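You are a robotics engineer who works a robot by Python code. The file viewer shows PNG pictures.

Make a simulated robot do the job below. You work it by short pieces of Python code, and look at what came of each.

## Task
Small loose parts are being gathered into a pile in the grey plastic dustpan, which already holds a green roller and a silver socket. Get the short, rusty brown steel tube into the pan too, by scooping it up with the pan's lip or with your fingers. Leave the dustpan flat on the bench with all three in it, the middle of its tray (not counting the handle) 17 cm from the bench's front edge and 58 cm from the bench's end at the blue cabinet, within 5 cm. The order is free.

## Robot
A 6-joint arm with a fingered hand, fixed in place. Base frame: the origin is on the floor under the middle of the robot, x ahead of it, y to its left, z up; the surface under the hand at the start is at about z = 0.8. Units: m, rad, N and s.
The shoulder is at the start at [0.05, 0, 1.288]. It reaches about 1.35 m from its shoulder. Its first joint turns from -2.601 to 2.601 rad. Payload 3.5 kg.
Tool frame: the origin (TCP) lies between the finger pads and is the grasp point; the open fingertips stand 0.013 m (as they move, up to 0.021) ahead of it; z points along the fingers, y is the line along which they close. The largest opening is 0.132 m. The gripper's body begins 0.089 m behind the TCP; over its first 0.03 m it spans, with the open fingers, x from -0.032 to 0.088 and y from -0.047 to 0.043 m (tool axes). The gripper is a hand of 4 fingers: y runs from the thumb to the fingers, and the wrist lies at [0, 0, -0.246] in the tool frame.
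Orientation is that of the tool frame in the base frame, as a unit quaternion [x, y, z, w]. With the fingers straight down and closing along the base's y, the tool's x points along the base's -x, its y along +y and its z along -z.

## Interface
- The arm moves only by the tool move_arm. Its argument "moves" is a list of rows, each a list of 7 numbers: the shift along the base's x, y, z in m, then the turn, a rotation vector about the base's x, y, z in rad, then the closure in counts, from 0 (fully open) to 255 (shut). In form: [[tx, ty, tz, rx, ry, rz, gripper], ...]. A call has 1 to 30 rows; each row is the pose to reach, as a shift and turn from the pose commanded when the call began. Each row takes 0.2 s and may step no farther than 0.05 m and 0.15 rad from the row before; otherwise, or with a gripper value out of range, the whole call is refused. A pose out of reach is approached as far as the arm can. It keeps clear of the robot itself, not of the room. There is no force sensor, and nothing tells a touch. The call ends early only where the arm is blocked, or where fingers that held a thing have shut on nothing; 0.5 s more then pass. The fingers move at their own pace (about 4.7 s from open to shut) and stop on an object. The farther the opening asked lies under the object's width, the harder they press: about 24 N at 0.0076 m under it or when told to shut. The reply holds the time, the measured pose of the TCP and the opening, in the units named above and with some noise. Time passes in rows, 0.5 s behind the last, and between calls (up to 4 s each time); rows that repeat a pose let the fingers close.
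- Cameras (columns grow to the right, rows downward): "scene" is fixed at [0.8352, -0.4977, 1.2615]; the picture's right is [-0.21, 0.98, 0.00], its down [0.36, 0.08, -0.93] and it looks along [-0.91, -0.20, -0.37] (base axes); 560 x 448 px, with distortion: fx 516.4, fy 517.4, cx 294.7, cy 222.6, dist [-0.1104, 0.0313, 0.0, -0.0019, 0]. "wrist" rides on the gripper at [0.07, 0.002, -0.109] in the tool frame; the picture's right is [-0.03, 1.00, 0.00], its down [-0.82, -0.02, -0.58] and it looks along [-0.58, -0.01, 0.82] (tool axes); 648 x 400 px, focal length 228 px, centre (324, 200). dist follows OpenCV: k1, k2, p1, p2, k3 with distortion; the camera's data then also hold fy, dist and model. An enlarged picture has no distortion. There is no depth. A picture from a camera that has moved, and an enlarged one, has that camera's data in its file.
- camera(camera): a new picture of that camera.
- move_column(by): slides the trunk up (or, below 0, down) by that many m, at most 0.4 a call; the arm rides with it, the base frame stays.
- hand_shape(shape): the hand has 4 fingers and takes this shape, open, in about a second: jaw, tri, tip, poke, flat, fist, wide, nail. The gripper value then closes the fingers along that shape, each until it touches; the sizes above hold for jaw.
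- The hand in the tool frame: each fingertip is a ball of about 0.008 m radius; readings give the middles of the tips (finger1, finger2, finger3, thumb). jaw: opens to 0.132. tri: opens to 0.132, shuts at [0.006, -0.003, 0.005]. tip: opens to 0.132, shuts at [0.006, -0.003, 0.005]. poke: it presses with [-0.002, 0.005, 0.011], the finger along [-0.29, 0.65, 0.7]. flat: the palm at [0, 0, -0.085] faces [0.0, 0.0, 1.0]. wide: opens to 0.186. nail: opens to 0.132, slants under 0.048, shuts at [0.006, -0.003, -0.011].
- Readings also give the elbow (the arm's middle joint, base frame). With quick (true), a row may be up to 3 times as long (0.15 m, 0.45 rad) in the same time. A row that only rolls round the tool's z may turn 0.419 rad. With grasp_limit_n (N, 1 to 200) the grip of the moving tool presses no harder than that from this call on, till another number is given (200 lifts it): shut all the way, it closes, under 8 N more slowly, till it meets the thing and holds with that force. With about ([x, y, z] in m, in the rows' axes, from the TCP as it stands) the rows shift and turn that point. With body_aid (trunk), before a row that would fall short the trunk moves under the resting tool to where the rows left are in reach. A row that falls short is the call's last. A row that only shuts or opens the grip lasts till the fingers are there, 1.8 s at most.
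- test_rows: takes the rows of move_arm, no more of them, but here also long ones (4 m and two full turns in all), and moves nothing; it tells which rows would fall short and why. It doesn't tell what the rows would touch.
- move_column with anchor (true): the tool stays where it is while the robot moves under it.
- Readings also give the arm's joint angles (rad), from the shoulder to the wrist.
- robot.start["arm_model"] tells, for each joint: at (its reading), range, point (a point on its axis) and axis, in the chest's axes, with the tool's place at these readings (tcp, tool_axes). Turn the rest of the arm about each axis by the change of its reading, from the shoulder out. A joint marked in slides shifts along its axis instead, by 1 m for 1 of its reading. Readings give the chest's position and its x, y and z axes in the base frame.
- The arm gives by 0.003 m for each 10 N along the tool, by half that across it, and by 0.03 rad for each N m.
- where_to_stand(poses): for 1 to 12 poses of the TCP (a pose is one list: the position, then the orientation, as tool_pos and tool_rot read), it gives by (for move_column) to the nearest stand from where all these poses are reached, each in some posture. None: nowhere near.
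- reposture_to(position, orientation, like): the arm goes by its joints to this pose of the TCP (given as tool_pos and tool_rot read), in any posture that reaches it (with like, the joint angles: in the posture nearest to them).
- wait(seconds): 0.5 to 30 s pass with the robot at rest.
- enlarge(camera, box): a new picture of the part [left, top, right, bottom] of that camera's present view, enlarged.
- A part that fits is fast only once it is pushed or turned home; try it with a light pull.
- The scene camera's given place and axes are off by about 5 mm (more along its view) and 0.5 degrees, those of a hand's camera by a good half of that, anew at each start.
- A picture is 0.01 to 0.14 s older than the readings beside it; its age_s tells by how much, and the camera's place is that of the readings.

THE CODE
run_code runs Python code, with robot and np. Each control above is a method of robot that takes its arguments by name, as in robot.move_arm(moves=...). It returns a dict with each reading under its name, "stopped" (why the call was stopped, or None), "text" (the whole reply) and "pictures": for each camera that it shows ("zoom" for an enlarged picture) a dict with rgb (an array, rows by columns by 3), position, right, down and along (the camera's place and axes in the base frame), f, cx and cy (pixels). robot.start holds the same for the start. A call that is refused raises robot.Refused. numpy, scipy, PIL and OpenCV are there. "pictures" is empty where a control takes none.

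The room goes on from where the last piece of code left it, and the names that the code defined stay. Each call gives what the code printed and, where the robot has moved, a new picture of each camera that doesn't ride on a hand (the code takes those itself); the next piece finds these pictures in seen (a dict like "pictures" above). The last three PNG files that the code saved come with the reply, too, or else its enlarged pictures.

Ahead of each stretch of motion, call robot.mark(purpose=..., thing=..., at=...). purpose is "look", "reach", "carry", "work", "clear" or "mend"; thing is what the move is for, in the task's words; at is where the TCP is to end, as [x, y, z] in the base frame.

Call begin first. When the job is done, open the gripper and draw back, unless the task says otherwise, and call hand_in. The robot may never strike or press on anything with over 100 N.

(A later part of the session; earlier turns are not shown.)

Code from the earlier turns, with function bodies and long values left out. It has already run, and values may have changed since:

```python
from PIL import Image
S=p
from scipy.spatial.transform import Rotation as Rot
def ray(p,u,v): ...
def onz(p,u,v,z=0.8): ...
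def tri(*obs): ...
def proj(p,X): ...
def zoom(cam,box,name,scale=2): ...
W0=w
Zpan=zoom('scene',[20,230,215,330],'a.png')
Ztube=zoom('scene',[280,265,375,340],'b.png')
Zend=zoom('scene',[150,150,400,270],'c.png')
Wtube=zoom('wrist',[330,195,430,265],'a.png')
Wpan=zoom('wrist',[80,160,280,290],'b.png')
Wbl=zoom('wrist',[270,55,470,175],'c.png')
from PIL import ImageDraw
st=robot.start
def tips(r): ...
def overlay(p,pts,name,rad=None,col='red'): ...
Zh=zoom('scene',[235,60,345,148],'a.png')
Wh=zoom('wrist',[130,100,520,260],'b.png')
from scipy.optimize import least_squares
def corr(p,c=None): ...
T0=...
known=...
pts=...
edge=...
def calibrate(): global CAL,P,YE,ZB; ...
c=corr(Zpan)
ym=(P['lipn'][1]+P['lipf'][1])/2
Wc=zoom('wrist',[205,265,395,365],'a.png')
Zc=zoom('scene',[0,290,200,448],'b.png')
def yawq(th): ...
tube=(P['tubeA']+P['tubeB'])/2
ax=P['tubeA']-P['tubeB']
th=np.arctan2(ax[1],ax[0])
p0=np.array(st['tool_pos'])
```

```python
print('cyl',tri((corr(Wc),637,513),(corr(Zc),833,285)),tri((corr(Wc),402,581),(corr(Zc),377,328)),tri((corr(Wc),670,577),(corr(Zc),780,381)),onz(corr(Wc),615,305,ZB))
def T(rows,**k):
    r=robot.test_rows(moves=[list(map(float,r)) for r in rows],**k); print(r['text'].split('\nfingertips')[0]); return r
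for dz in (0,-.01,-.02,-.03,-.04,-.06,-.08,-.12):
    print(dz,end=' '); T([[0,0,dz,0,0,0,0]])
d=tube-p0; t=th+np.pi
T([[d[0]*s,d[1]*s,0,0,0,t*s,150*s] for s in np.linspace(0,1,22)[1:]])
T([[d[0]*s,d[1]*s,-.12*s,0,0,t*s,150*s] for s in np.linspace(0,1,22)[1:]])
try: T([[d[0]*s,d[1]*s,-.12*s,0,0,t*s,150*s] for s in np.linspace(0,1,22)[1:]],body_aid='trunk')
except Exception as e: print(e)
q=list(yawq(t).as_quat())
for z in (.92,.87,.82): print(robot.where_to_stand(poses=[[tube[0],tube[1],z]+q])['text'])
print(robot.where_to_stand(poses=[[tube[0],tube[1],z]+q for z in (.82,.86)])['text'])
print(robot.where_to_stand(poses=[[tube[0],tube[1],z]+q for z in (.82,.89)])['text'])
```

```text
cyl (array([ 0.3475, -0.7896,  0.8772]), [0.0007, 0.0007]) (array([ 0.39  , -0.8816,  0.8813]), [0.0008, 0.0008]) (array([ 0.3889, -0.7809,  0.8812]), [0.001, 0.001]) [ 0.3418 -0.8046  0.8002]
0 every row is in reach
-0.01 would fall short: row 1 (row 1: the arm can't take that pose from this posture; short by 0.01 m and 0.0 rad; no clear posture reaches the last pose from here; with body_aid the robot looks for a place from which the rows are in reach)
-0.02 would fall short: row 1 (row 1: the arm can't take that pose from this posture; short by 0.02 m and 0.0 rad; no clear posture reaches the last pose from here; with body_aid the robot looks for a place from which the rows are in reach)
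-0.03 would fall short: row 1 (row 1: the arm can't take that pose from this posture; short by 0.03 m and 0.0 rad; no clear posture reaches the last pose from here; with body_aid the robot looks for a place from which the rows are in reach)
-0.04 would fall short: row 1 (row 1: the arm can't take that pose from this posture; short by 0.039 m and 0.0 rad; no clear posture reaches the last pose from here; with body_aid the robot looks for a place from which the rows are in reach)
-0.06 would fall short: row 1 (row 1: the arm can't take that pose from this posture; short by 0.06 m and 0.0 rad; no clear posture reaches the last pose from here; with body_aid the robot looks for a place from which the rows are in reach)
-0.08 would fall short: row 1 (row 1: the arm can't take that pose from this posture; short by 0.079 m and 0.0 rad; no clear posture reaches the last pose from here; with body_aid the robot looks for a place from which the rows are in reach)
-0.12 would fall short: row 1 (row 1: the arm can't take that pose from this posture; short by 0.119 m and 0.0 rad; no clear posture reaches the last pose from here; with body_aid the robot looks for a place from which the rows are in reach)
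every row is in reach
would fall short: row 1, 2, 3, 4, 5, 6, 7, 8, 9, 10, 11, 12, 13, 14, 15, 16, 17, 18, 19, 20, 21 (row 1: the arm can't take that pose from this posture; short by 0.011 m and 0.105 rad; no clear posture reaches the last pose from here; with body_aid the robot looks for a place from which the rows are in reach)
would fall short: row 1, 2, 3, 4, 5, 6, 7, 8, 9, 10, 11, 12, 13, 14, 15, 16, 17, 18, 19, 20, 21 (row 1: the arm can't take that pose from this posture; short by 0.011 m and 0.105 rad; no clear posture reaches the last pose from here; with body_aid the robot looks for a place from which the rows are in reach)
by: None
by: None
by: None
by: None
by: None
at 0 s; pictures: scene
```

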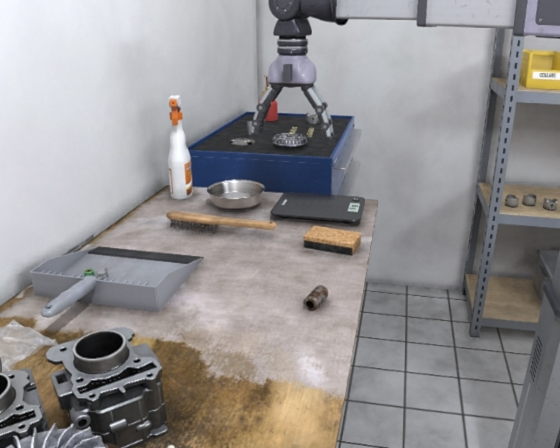

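```python
def ease(n,ramp=0.2):
    tt=np.linspace(0,1,2001); v=np.clip(np.minimum(tt,1-tt)/ramp,0,1); s=np.cumsum(v); s/=s[-1]
    return np.interp(np.arange(1,n+1)/n,tt,s)
def G(w): return float(np.clip(255*(1-w/0.132),0,255))
def show(r): print({k:r[k] for k in ('stopped','time','tool_pos','tool_rot','grip_width','fingertips','joint angles','chest position')})
cmd=np.array([-0.1764,-0.711]); yaw=t
d=tube[:2]-cmd
rows=[[float(d[0]*s),float(d[1]*s),0,0,0,float(yaw*s),float(round(G(.05)*s))] for s in ease(24,.17)]
robot.mark(purpose='reach',thing='rusty brown steel tube',at=[float(tube[0]),float(tube[1]),0.82])
r=robot.move_arm(moves=rows); show(r); cmd=cmd+d
W1=robot.camera(camera='wrist')['pictures']['wrist']; W1['cam']='w'
Image.fromarray(W1['rgb']).resize((1296,800),Image.LANCZOS).save('w.png')
u,v=proj(corr(W1),tube); print(u,v)
W1t=zoom('wrist',[int(u-54),max(0,int(v-33)),int(u+54),max(0,int(v-33))+67],'a.png'); W1t['cam']='w'
overlay(corr(W1t),[P['tubeA'],P['tubeB']],'a.png')
print(proj(corr(W1t),P['tubeA']),proj(corr(W1t),P['tubeB']))
```

```text
{'stopped': None, 'time': 5.3, 'tool_pos': [0.0815, -0.6141, 1.0423], 'tool_rot': [0.991, -0.134, 0.0, 0.001], 'grip_width': 0.0503, 'fingertips': [[0.0179, 0.0337, 0.0046], [-0.0178, 0.0326, 0.0049], [-0.0181, -0.0331, 0.0047], [0.0178, -0.0316, 0.0045]], 'joint angles': [1.52, 0.0, 0.068, 0.068, 0.0, -1.569, 0.319], 'chest position': [0.0006, -0.0014, 1.2883]}
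326.27276155449323 91.83614179165211
[647.3452 160.8004] [655.9337 627.6236]
at 5 s; pictures: scene, w.png, a.png
```

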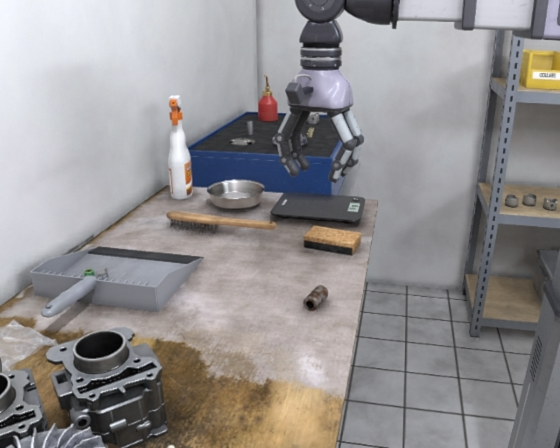

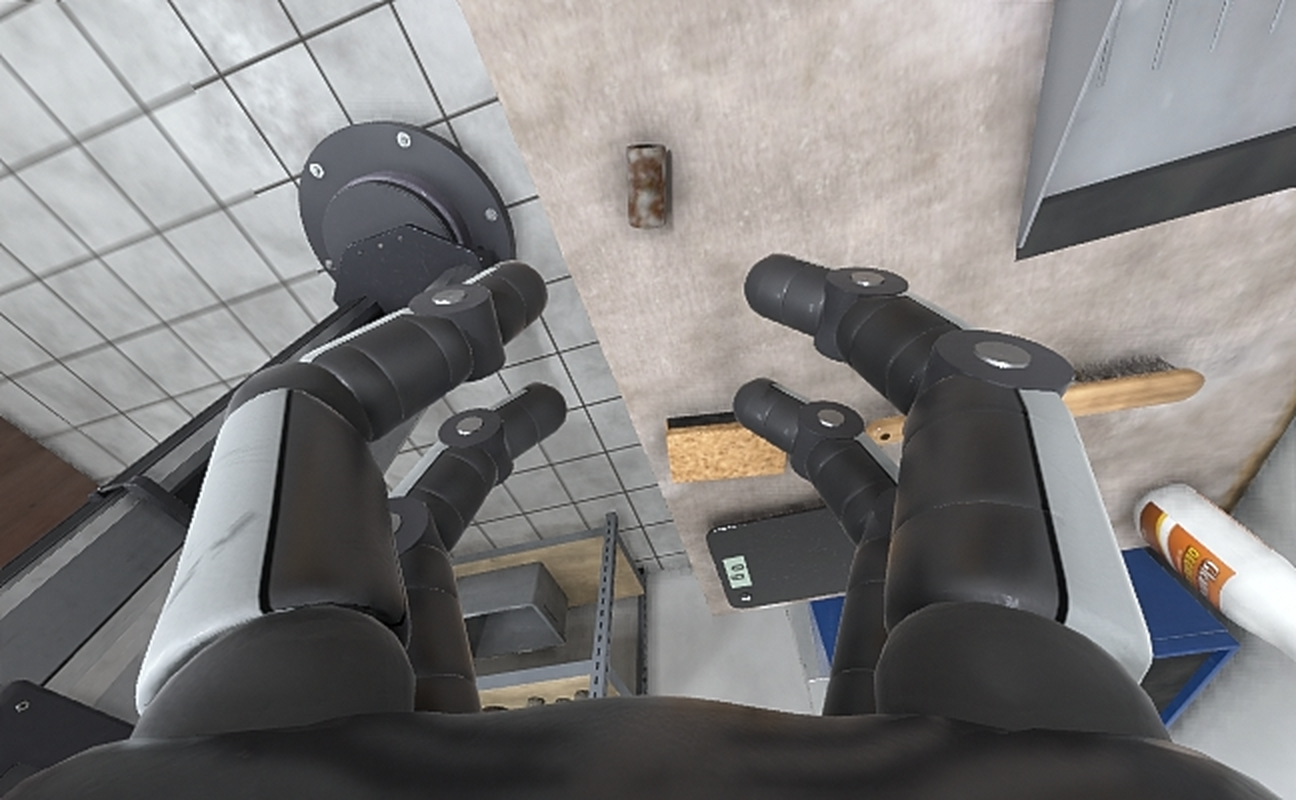

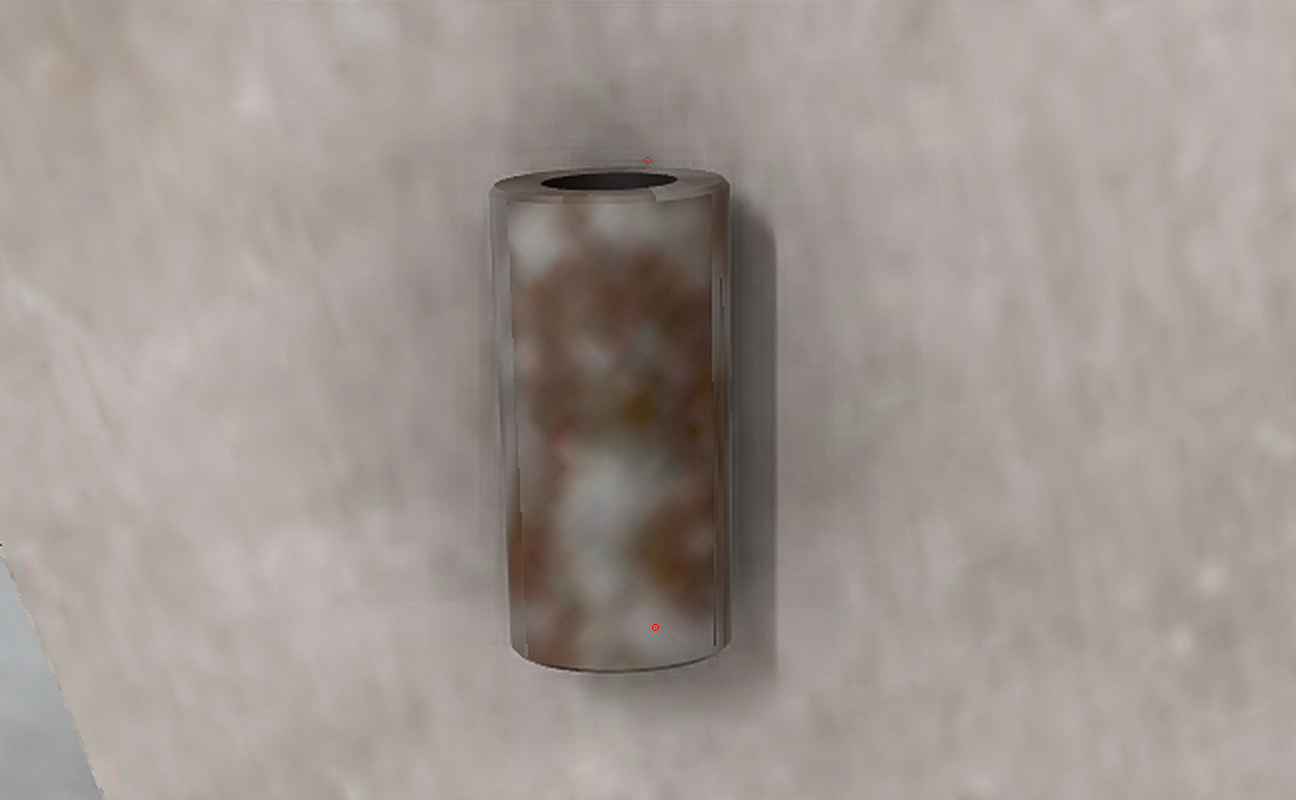

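```python
W1l=zoom('wrist',[410,100,610,235],'a.png'); W1l['cam']='w'
W1c=zoom('wrist',[320,250,440,324],'b.png'); W1c['cam']='w'
Zh1=zoom('scene',[265,105,375,193],'c.png'); Zh1['cam']='s'
r1=r
overlay(corr(Zh1),tips(r1),'c.png',.008)
print([proj(corr(Zh1),X) for X in tips(r1)])
for p_ in (W1,W1t,W1l,W1c): print(p_['position'],p_['along'],p_['right'])
```

```text
[array([305.9802, 661.4121]), array([414.0641, 608.1893]), array([799.6164, 660.3743]), array([699.2862, 718.1195])]
[ 0.1463 -0.6346  1.1506] [-0.5527  0.1662 -0.8167] [-0.2901 -0.957   0.0016]
[ 0.1463 -0.6346  1.1506] [-0.5527  0.1662 -0.8167] [-0.2901 -0.957   0.0016]
[ 0.1463 -0.6346  1.1506] [-0.5527  0.1662 -0.8167] [-0.2901 -0.957   0.0016]
[ 0.1463 -0.6346  1.1506] [-0.5527  0.1662 -0.8167] [-0.2901 -0.957   0.0016]
at 5 s; pictures: a.png, b.png, c.png
```

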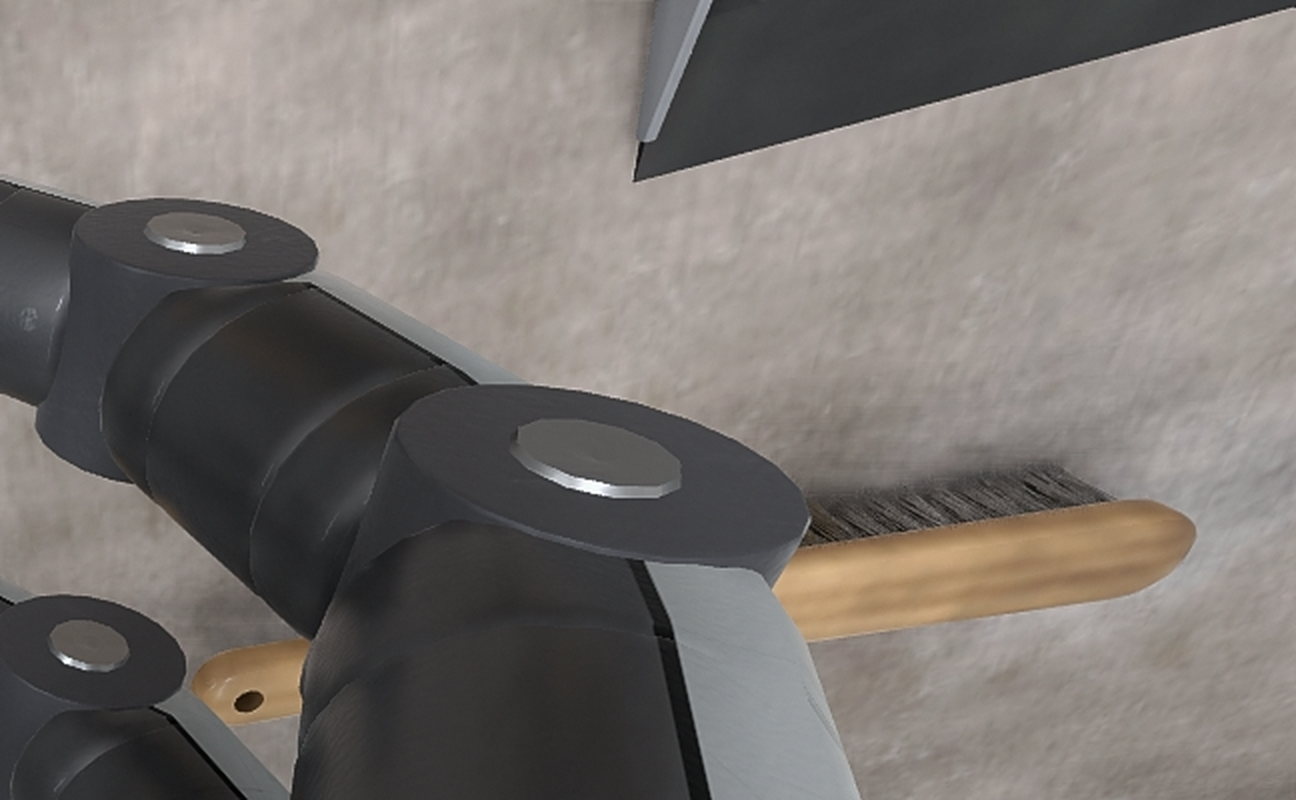

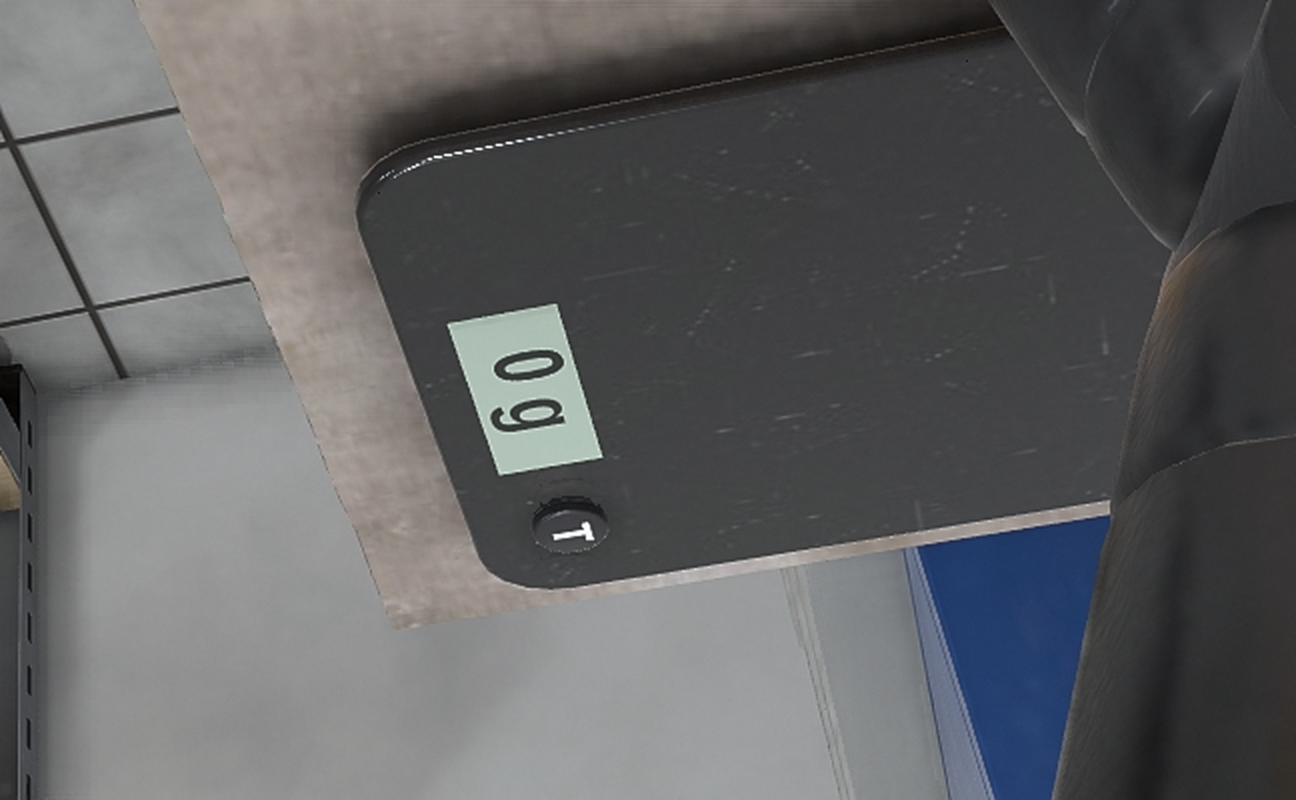

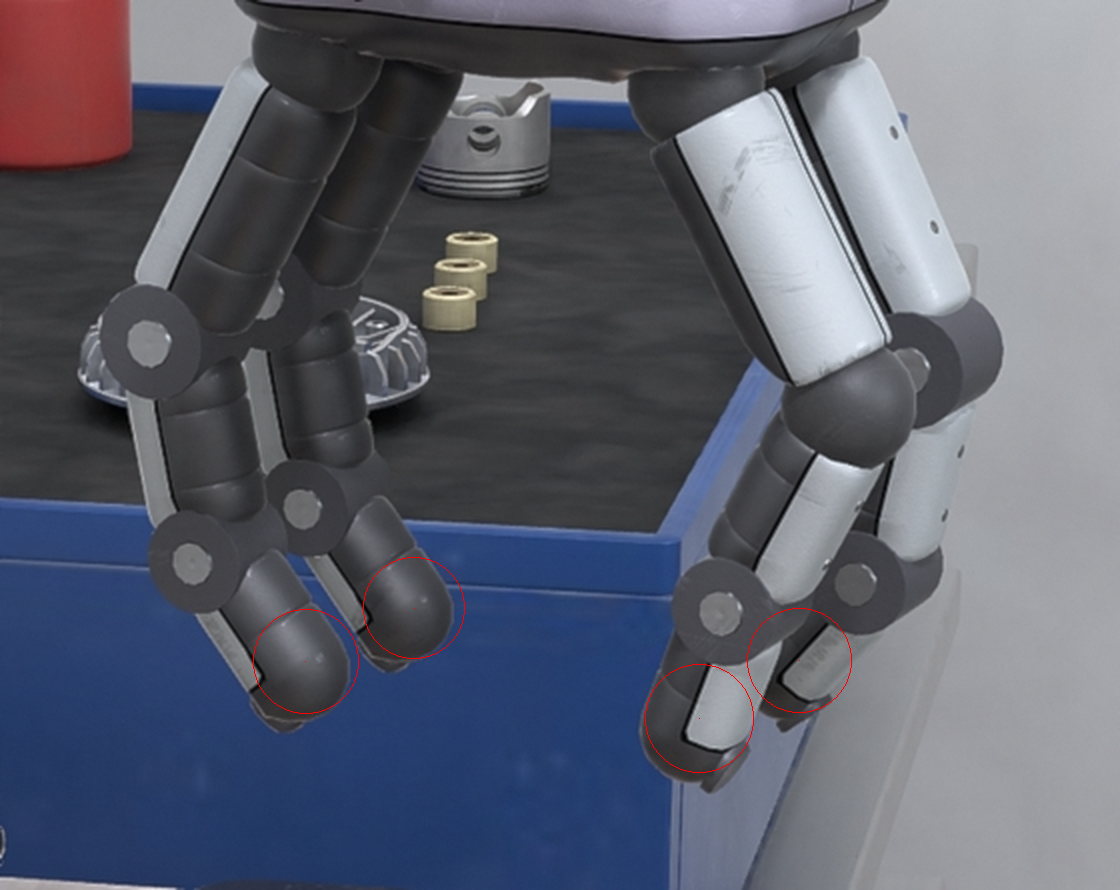

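```python
pts['tubeA'][0].append((W1t,610,181)); pts['tubeB'][0].append((W1t,621,645))
pts['lipn'][0].append((W1l,633,182)); pts['hole'][0].append((W1l,248,701))
pts['corner']=([(Zend,1020,400),(W1c,394,630)],0.0)
pts['cyl']=([(Wc,402,581),(Zc,377,328)],None)
pts['disp']=([(W1c,447,323),(Zend,930,454)],None)
edge+=[(W1c,394,630),(W1c,135,2),(W1t,104,798),(W1,458/2-.25,0.5)]
T1=tips(r1); known+=[(Zh1,300,669,T1[0],.001),(Zh1,404,611,T1[1],.001),(Zh1,692,730,T1[3],.001)]
calibrate()
tube=(P['tubeA']+P['tubeB'])/2; ax=P['tubeA']-P['tubeB']; print(tube,np.degrees(np.arctan2(ax[1],ax[0])),np.linalg.norm(ax))
c=corr(W1t); print((onz(c,610,181,tube[2])+onz(c,621,645,tube[2]))/2, np.linalg.norm(onz(c,489,192,tube[2])-onz(c,731,186,tube[2])))
```

```text
cost 17.75443506244614 cal [ 0.0002  0.0005 -0.0027 -0.005   0.0129 -0.     -0.0019  0.0047  0.0069
 -0.0019  0.0013  0.001 ] zb 0.8009786853623265 0.0010954912854219112 ye -0.5381508845802842
{'lipn': array([-0.0535, -0.8679,  0.8012]), 'lipf': array([-0.0532, -1.1091,  0.8012]), 'btn': array([ 0.1606, -0.8675,  0.8476]), 'hole': array([-0.1675, -0.7559,  0.8409]), 'tubeA': array([ 0.1045, -0.6198,  0.8131]), 'tubeB': array([ 0.0581, -0.607 ,  0.8132]), 'corner': array([-0.4801, -0.5394,  0.8011]), 'cyl': array([ 0.3892, -0.8793,  0.8819]), 'disp': array([-0.3295, -0.581 ,  0.8195])}
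[ 0.0813 -0.6134  0.8132] -15.427766265308733 0.048183456425608916
[ 0.081  -0.6129  0.8132] 0.026168154178692588
at 5 s; pictures: none, as the robot has not moved
```

```python
for n in('tubeA','tubeB'): pts[n]=(pts[n][0],0.013)
calibrate()
robot.mark(purpose='reach',thing='rusty brown steel tube',at=[0.0815,-0.614,0.818])
r=robot.move_column(by=-0.2243); show(r)
Z=zoom('scene',[270,250,365,326],'a.png'); Z['cam']='s'
W=zoom('wrist',[224,100,424,240],'b.png'); W['cam']='w'
```

```text
cost 14.57704167477205 cal [ 0.0001 -0.0002 -0.0031 -0.0058  0.013  -0.0007 -0.002   0.0046  0.007
 -0.0021  0.0016  0.0013] zb 0.8001173624435425 0.0010957038571564428 ye -0.5379180567844136
{'lipn': array([-0.0536, -0.868 ,  0.8007]), 'lipf': array([-0.0532, -1.1093,  0.8005]), 'btn': array([ 0.1606, -0.8675,  0.8474]), 'hole': array([-0.1675, -0.7558,  0.8408]), 'tubeA': array([ 0.1045, -0.6198,  0.8135]), 'tubeB': array([ 0.0581, -0.6069,  0.8135]), 'corner': array([-0.4817, -0.5392,  0.8003]), 'cyl': array([ 0.3892, -0.8794,  0.8818]), 'disp': array([-0.3299, -0.5809,  0.8192])}
{'stopped': None, 'time': 8.1, 'tool_pos': [0.0805, -0.615, 0.8172], 'tool_rot': [0.991, -0.134, 0.0, 0.001], 'grip_width': 0.0501, 'fingertips': [[0.0179, 0.0337, 0.0046], [-0.0178, 0.0326, 0.0049], [-0.0181, -0.0331, 0.0047], [0.0178, -0.0316, 0.0045]], 'joint angles': [1.52, 0.0, 0.068, 0.068, 0.0, -1.569, 0.319], 'chest position': [-0.0004, -0.0005, 1.0641]}
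at 8 s; pictures: scene, a.png, b.png
```

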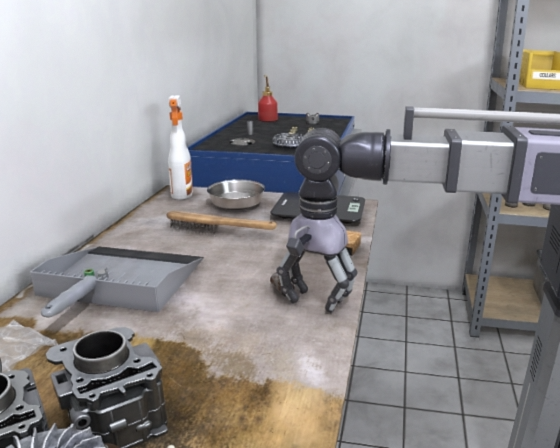

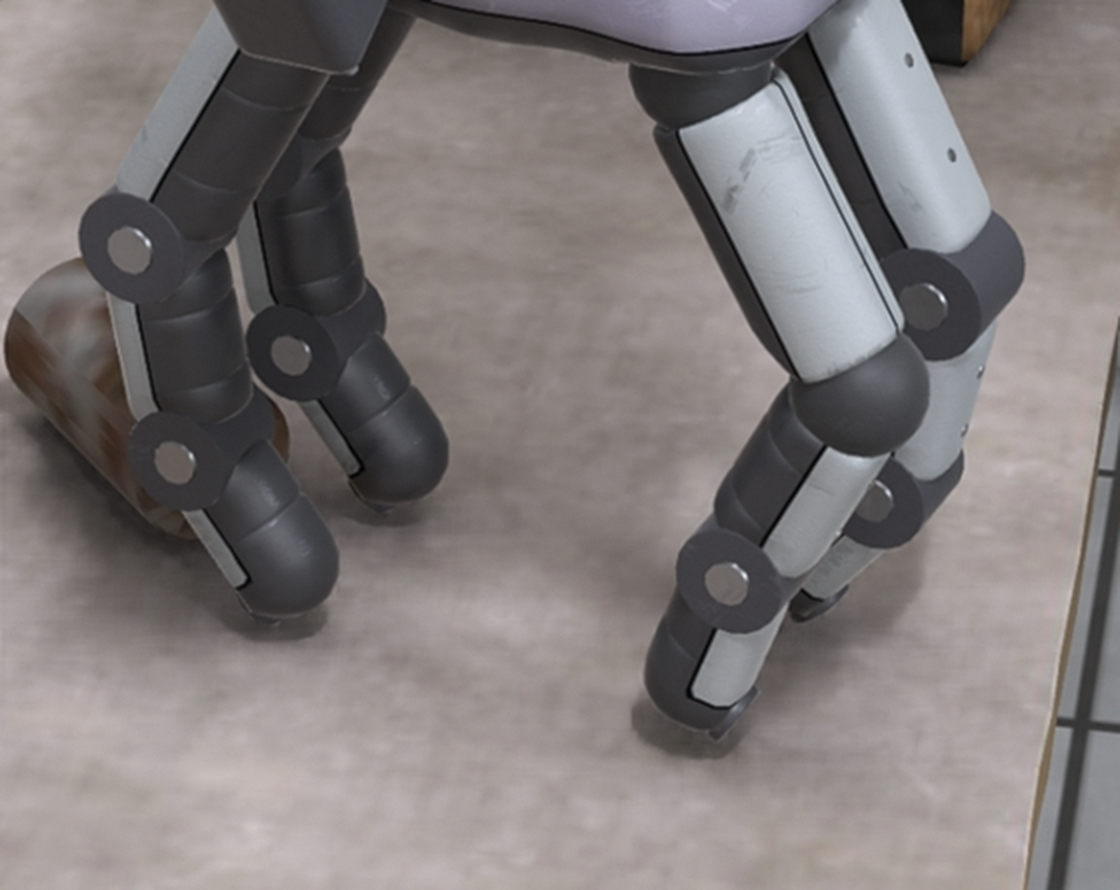

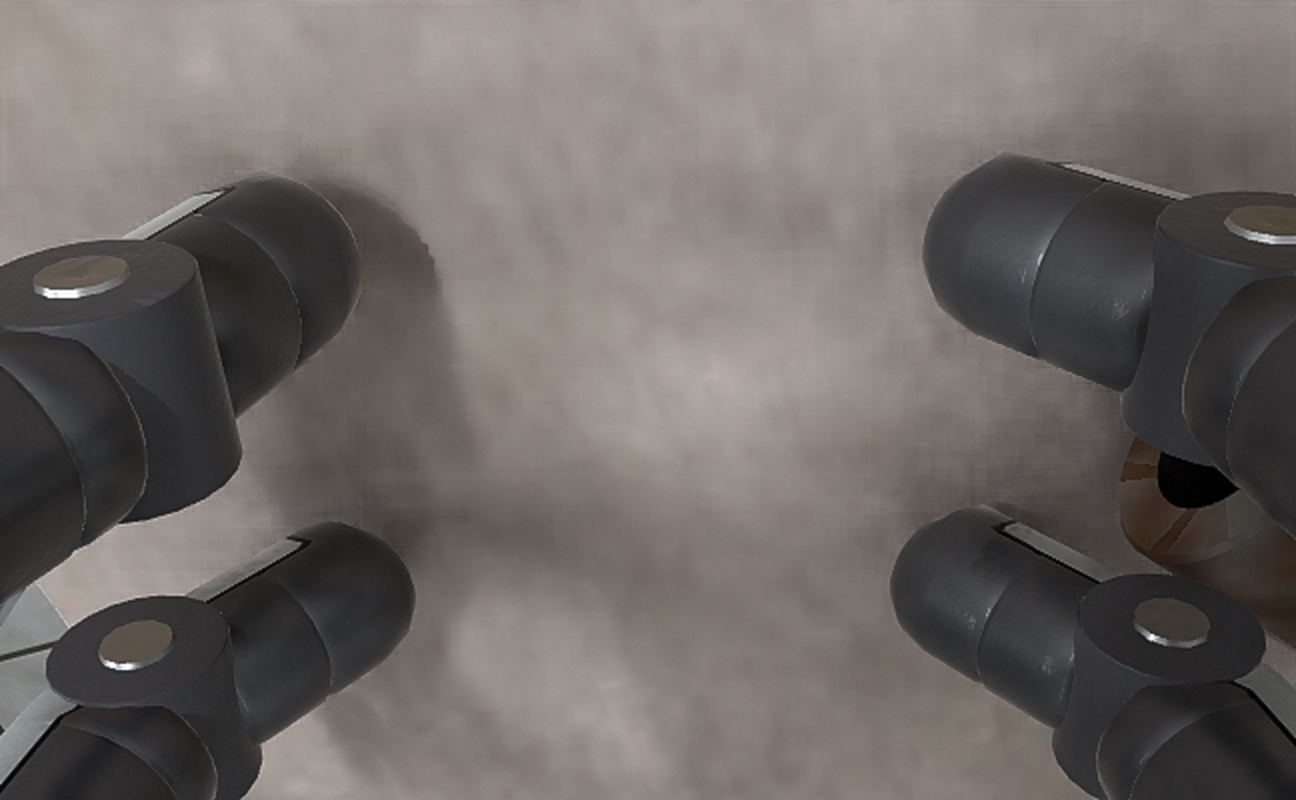

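```python
Z=zoom('scene',[245,250,340,326],'a.png'); Z['cam']='s'
W=zoom('wrist',[340,110,540,250],'b.png'); W['cam']='w'
w=robot.camera(camera='wrist'); print(w['text'])
Image.fromarray(w['pictures']['wrist']['rgb']).resize((1296,800),Image.LANCZOS).save('w.png')
```

```text
taken
at 8 s; pictures: a.png, b.png, w.png
```

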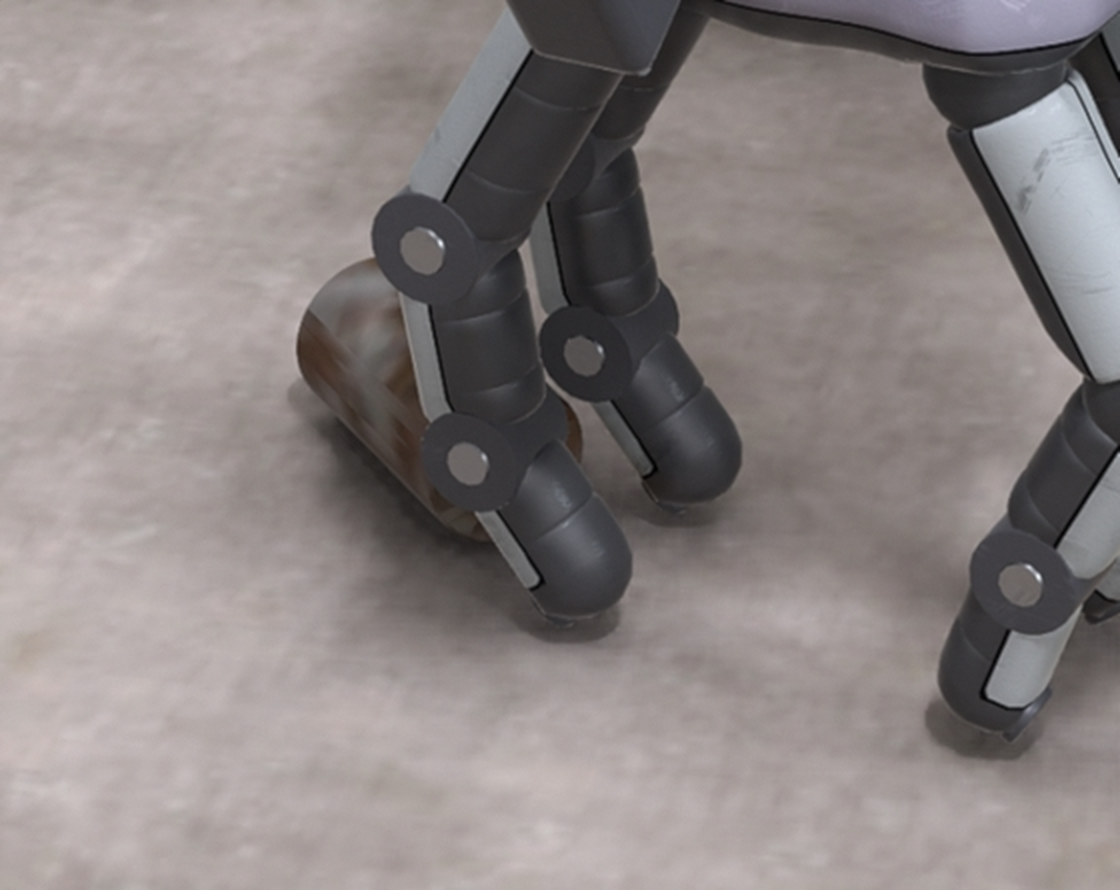

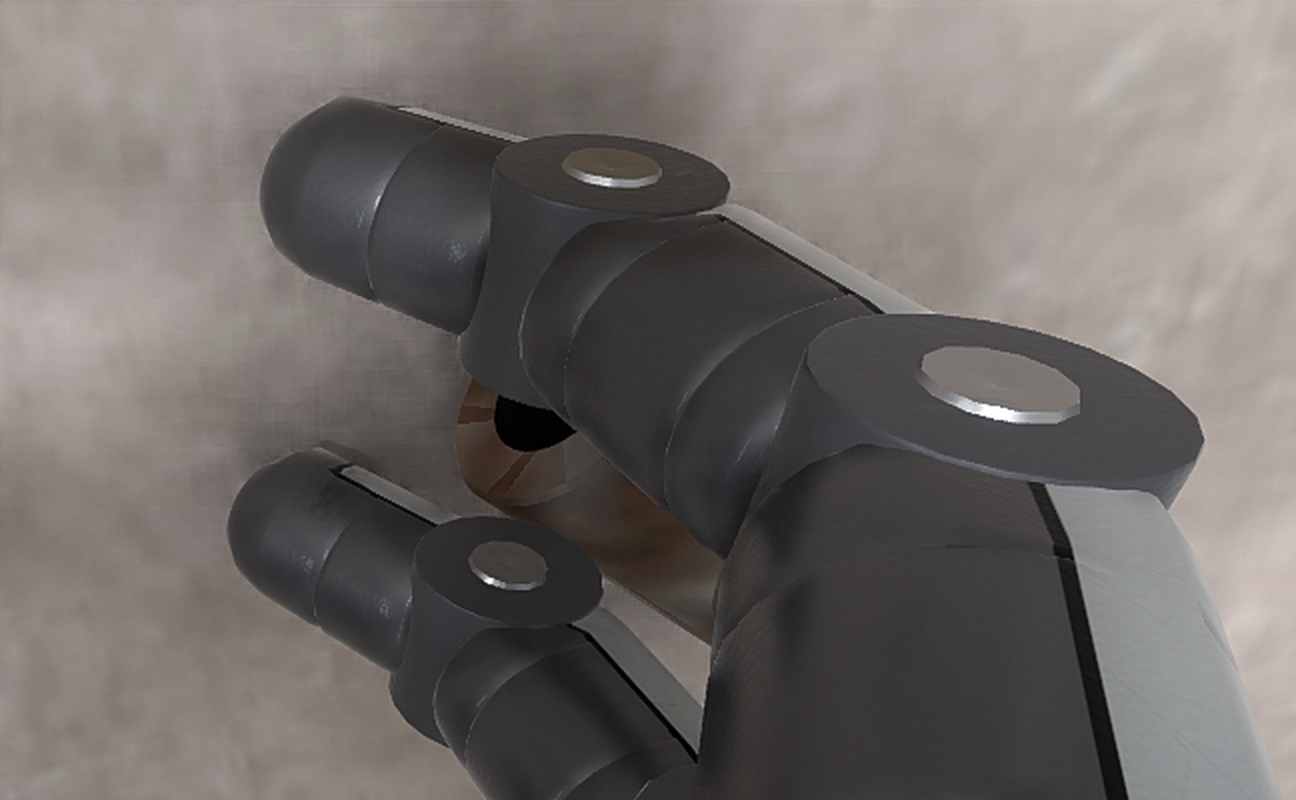

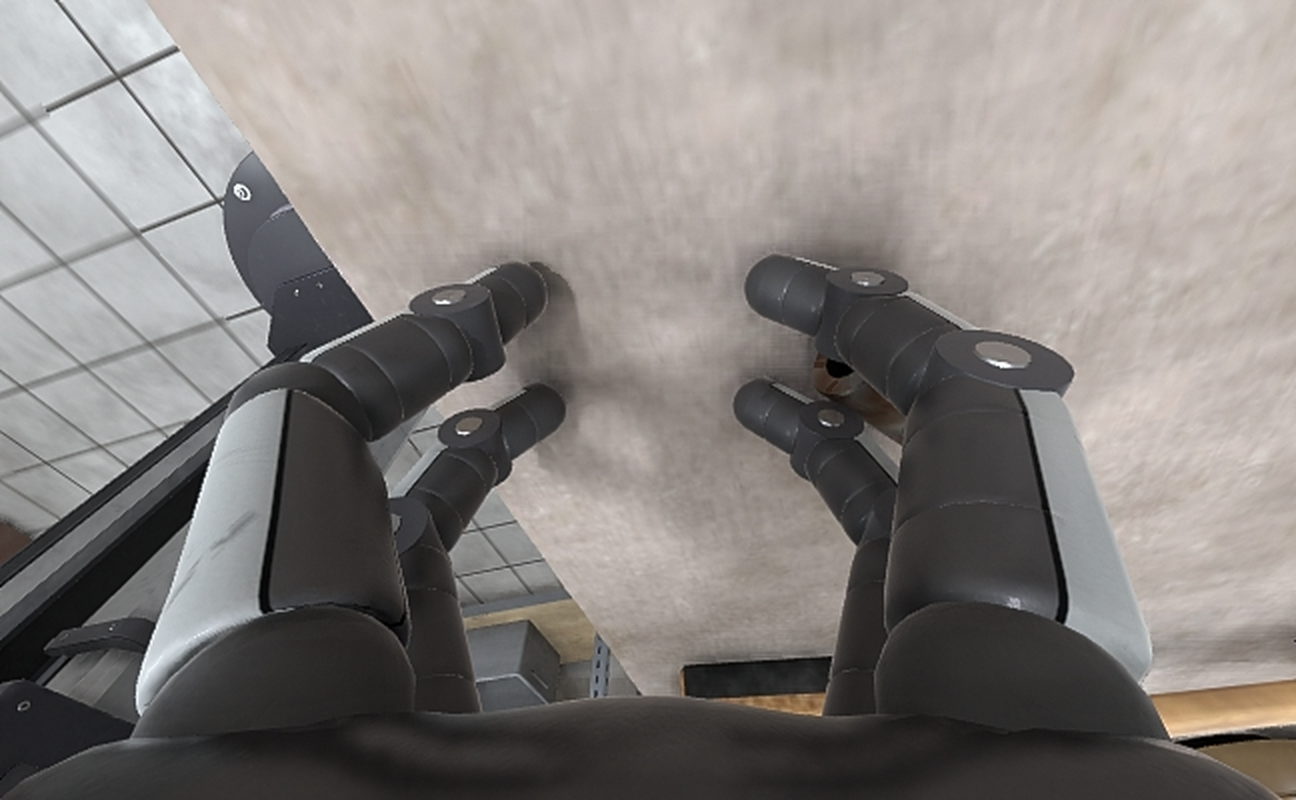

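```python
zc=.8133
A=onz(corr(W),540,412,zc); dd=onz(corr(Z),455,528,zc)-onz(corr(Z),305,378,zc); dd/=np.linalg.norm(dd)
d2=onz(corr(W),480,497,zc)-onz(corr(W),710,642,zc)
print(A,np.degrees(np.arctan2(dd[1],dd[0])),np.degrees(np.arctan2(d2[1],d2[0])),A-dd*.0241)
def tubepts(c,a):
    e=np.array([np.cos(a),np.sin(a),0]);n=np.array([-e[1],e[0],0])
    return [c+s*.0241*e+.013*(np.cos(f)*n+np.sin(f)*np.array([0,0,1])) for s in(-1,1) for f in np.linspace(0,2*np.pi,20,endpoint=False)]
tube=A-dd*.0241; a=np.arctan2(dd[1],dd[0])
robot.mark(purpose='mend',thing='rusty brown steel tube',at=[0.081,-0.615,0.853])
r=robot.move_column(by=0.035); show(r)
Z=zoom('scene',[245,250,340,326],'a.png'); Z['cam']='s'
overlay(corr(Z),tubepts(tube,a),'a.png')
W=zoom('wrist',[340,110,540,250],'b.png'); W['cam']='w'
overlay(corr(W),tubepts(tube,a),'b.png')
```

```text
[ 0.063  -0.663   0.8133] 39.616077477297154 39.71363125311945 [ 0.0445 -0.6783  0.8133]
{'stopped': None, 'time': 9.2, 'tool_pos': [0.0816, -0.6142, 0.8523], 'tool_rot': [0.991, -0.134, 0.0, 0.001], 'grip_width': 0.0501, 'fingertips': [[0.0179, 0.0337, 0.0046], [-0.0178, 0.0326, 0.0049], [-0.0181, -0.0331, 0.0047], [0.0178, -0.0316, 0.0045]], 'joint angles': [1.52, 0.0, 0.068, 0.068, 0.0, -1.569, 0.319], 'chest position': [0.0001, 0.0006, 1.0995]}
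at 9 s; pictures: scene, a.png, b.png
```

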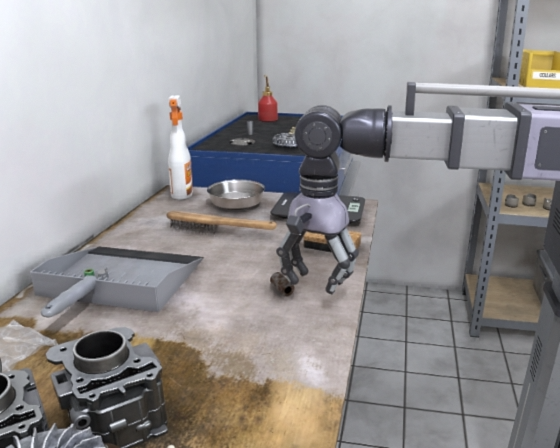

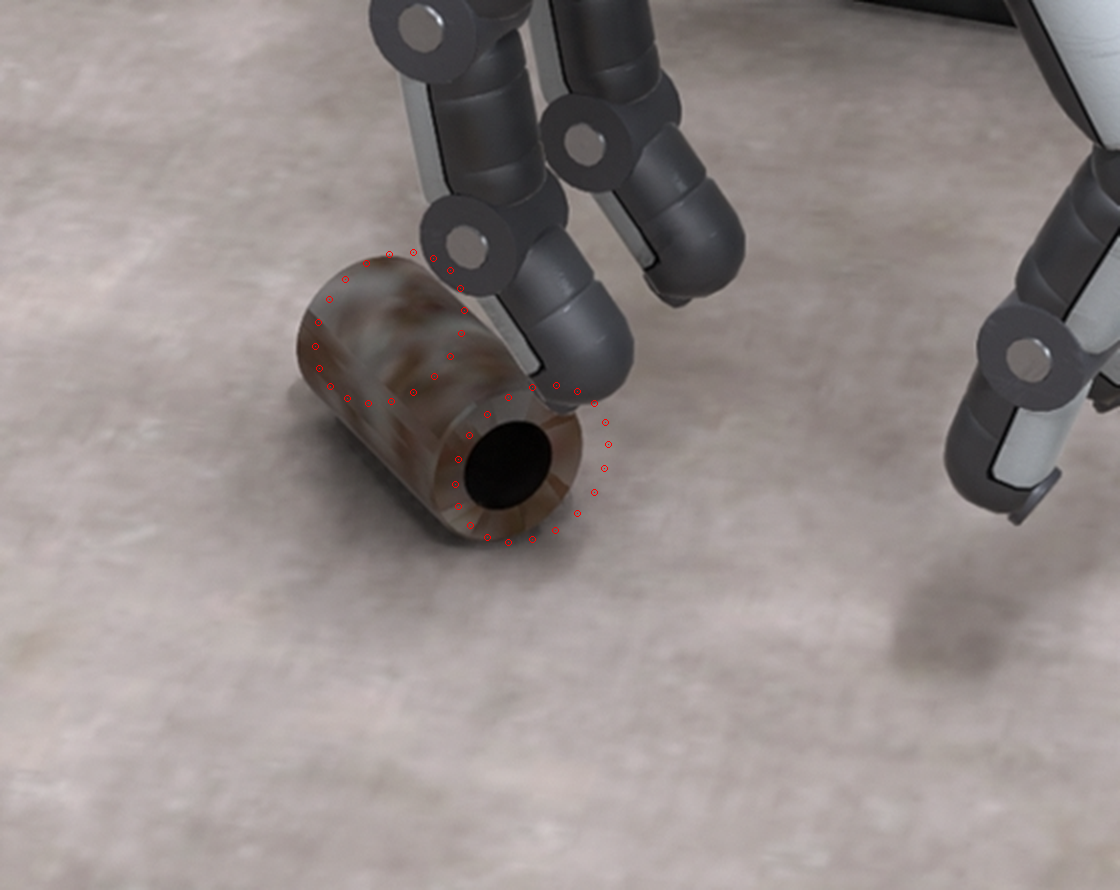

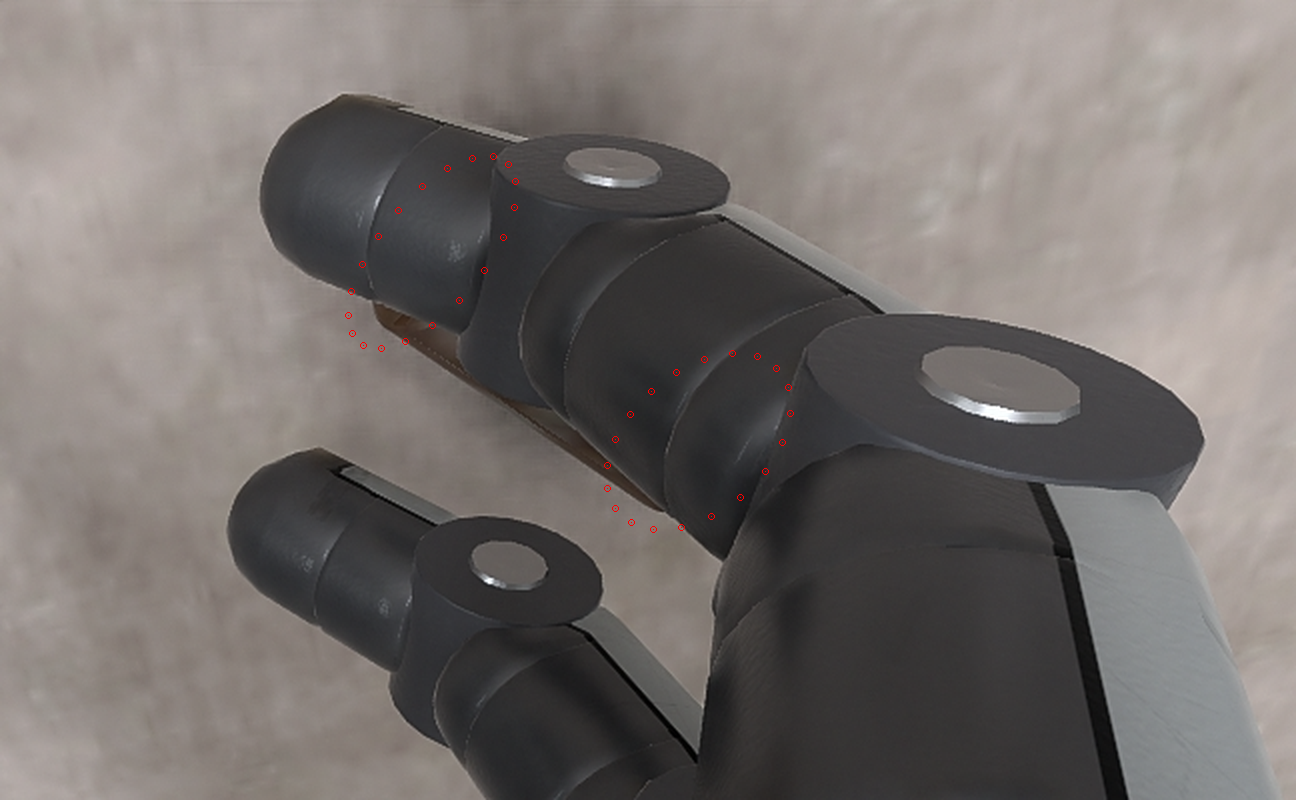

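```python
A=onz(corr(Z),508,465,zc);B=onz(corr(Z),372,330,zc)
bias=P['tubeA']-onz(corr(Ztube),350,464,zc); print(A,B,np.linalg.norm(A-B),np.degrees(np.arctan2(*(A-B)[1::-1])),bias)
a=np.radians(39.6); tube=A+bias-.0241*np.array([np.cos(a),np.sin(a),0]); print(tube)
here=np.array([.0812,-.6144]); d=tube[:2]-here; dy=a+np.pi-yaw
g=round(G(.05))
rows=[[float(d[0]*s),float(d[1]*s),0,0,0,float(dy*s),g] for s in ease(9,.25)]
robot.mark(purpose='mend',thing='rusty brown steel tube',at=[float(tube[0]),float(tube[1]),0.852])
r=robot.move_arm(moves=rows); show(r); yaw+=dy; here=here+d
W=zoom('wrist',[224,90,424,230],'b.png'); W['cam']='w'
overlay(corr(W),tubepts(np.array([*r['tool_pos'][:2],zc]),a),'b.png')
```

```text
[ 0.0641 -0.6664  0.8133] [ 0.0271 -0.6963  0.8133] 0.047501413770342754 38.97809041861831 [0.0005 0.0007 0.0002]
[ 0.046  -0.6811  0.8135]
{'stopped': None, 'time': 11.2, 'tool_pos': [0.0449, -0.6815, 0.852], 'tool_rot': [0.941, 0.338, -0.001, 0.0], 'grip_width': 0.0501, 'fingertips': [[0.0179, 0.0337, 0.0046], [-0.0178, 0.0326, 0.0049], [-0.0181, -0.0331, 0.0047], [0.0178, -0.0316, 0.0045]], 'joint angles': [1.576, 0.0, 0.101, 0.101, -0.002, -1.573, -0.696], 'chest position': [0.0001, 0.0006, 1.0995]}
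at 11 s; pictures: scene, b.png
```

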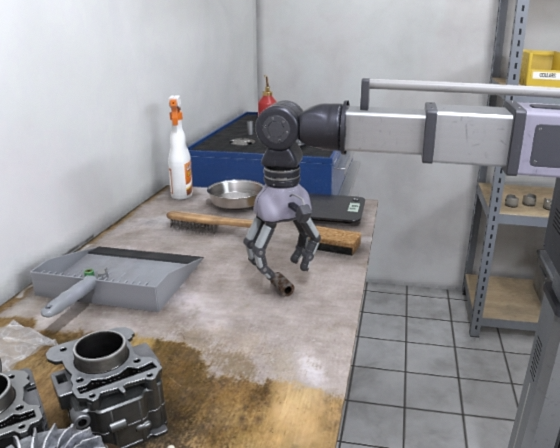

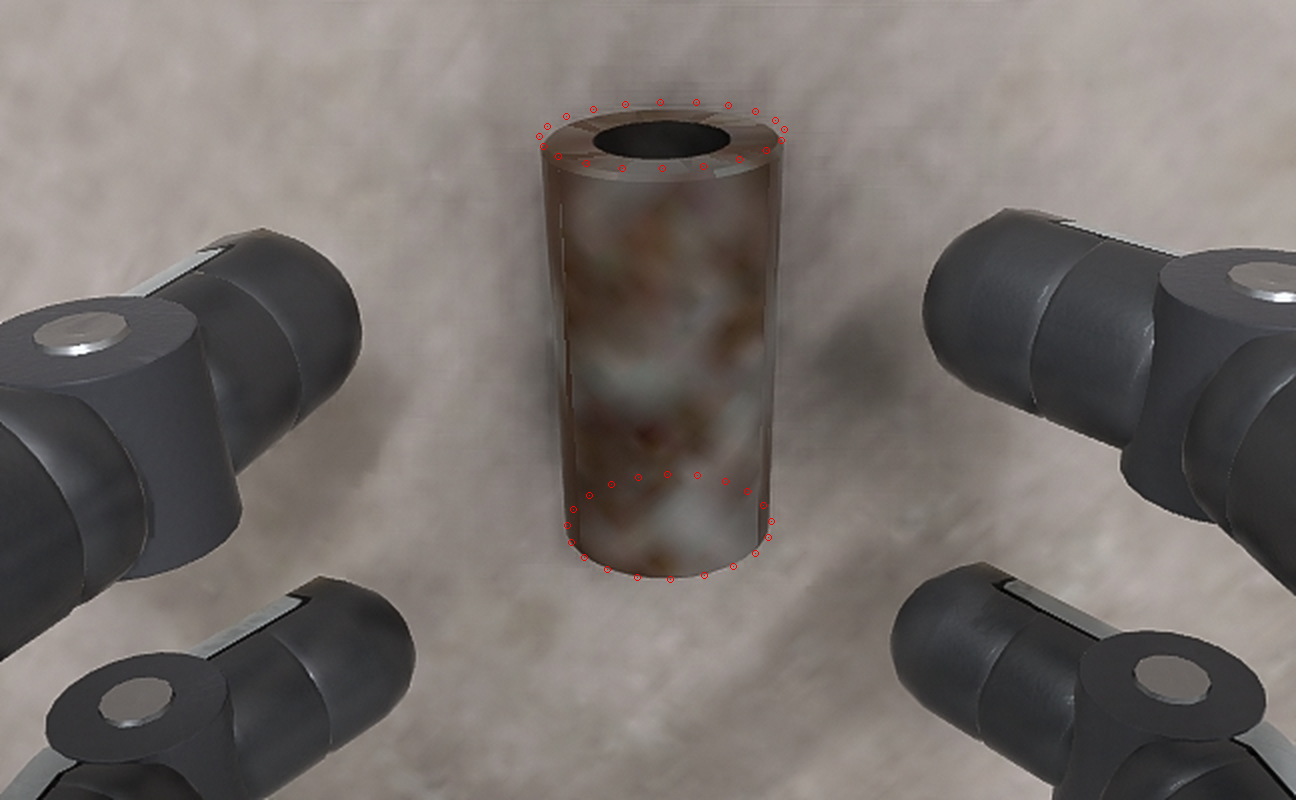

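```python
robot.mark(purpose='reach',thing='rusty brown steel tube',at=[0.0455,-0.6813,0.8175])
r=robot.move_column(by=-0.035); show(r)
W=zoom('wrist',[224,100,424,240],'b.png'); W['cam']='w'
```

```text
{'stopped': None, 'time': 12.2, 'tool_pos': [0.0457, -0.6806, 0.8171], 'tool_rot': [0.942, 0.337, -0.001, -0.001], 'grip_width': 0.0501, 'fingertips': [[0.0179, 0.0337, 0.0046], [-0.0178, 0.0326, 0.0049], [-0.0181, -0.0331, 0.0047], [0.0178, -0.0316, 0.0045]], 'joint angles': [1.576, 0.0, 0.101, 0.101, -0.003, -1.571, -0.695], 'chest position': [-0.0012, 0.0003, 1.0638]}
at 12 s; pictures: scene, b.png
```

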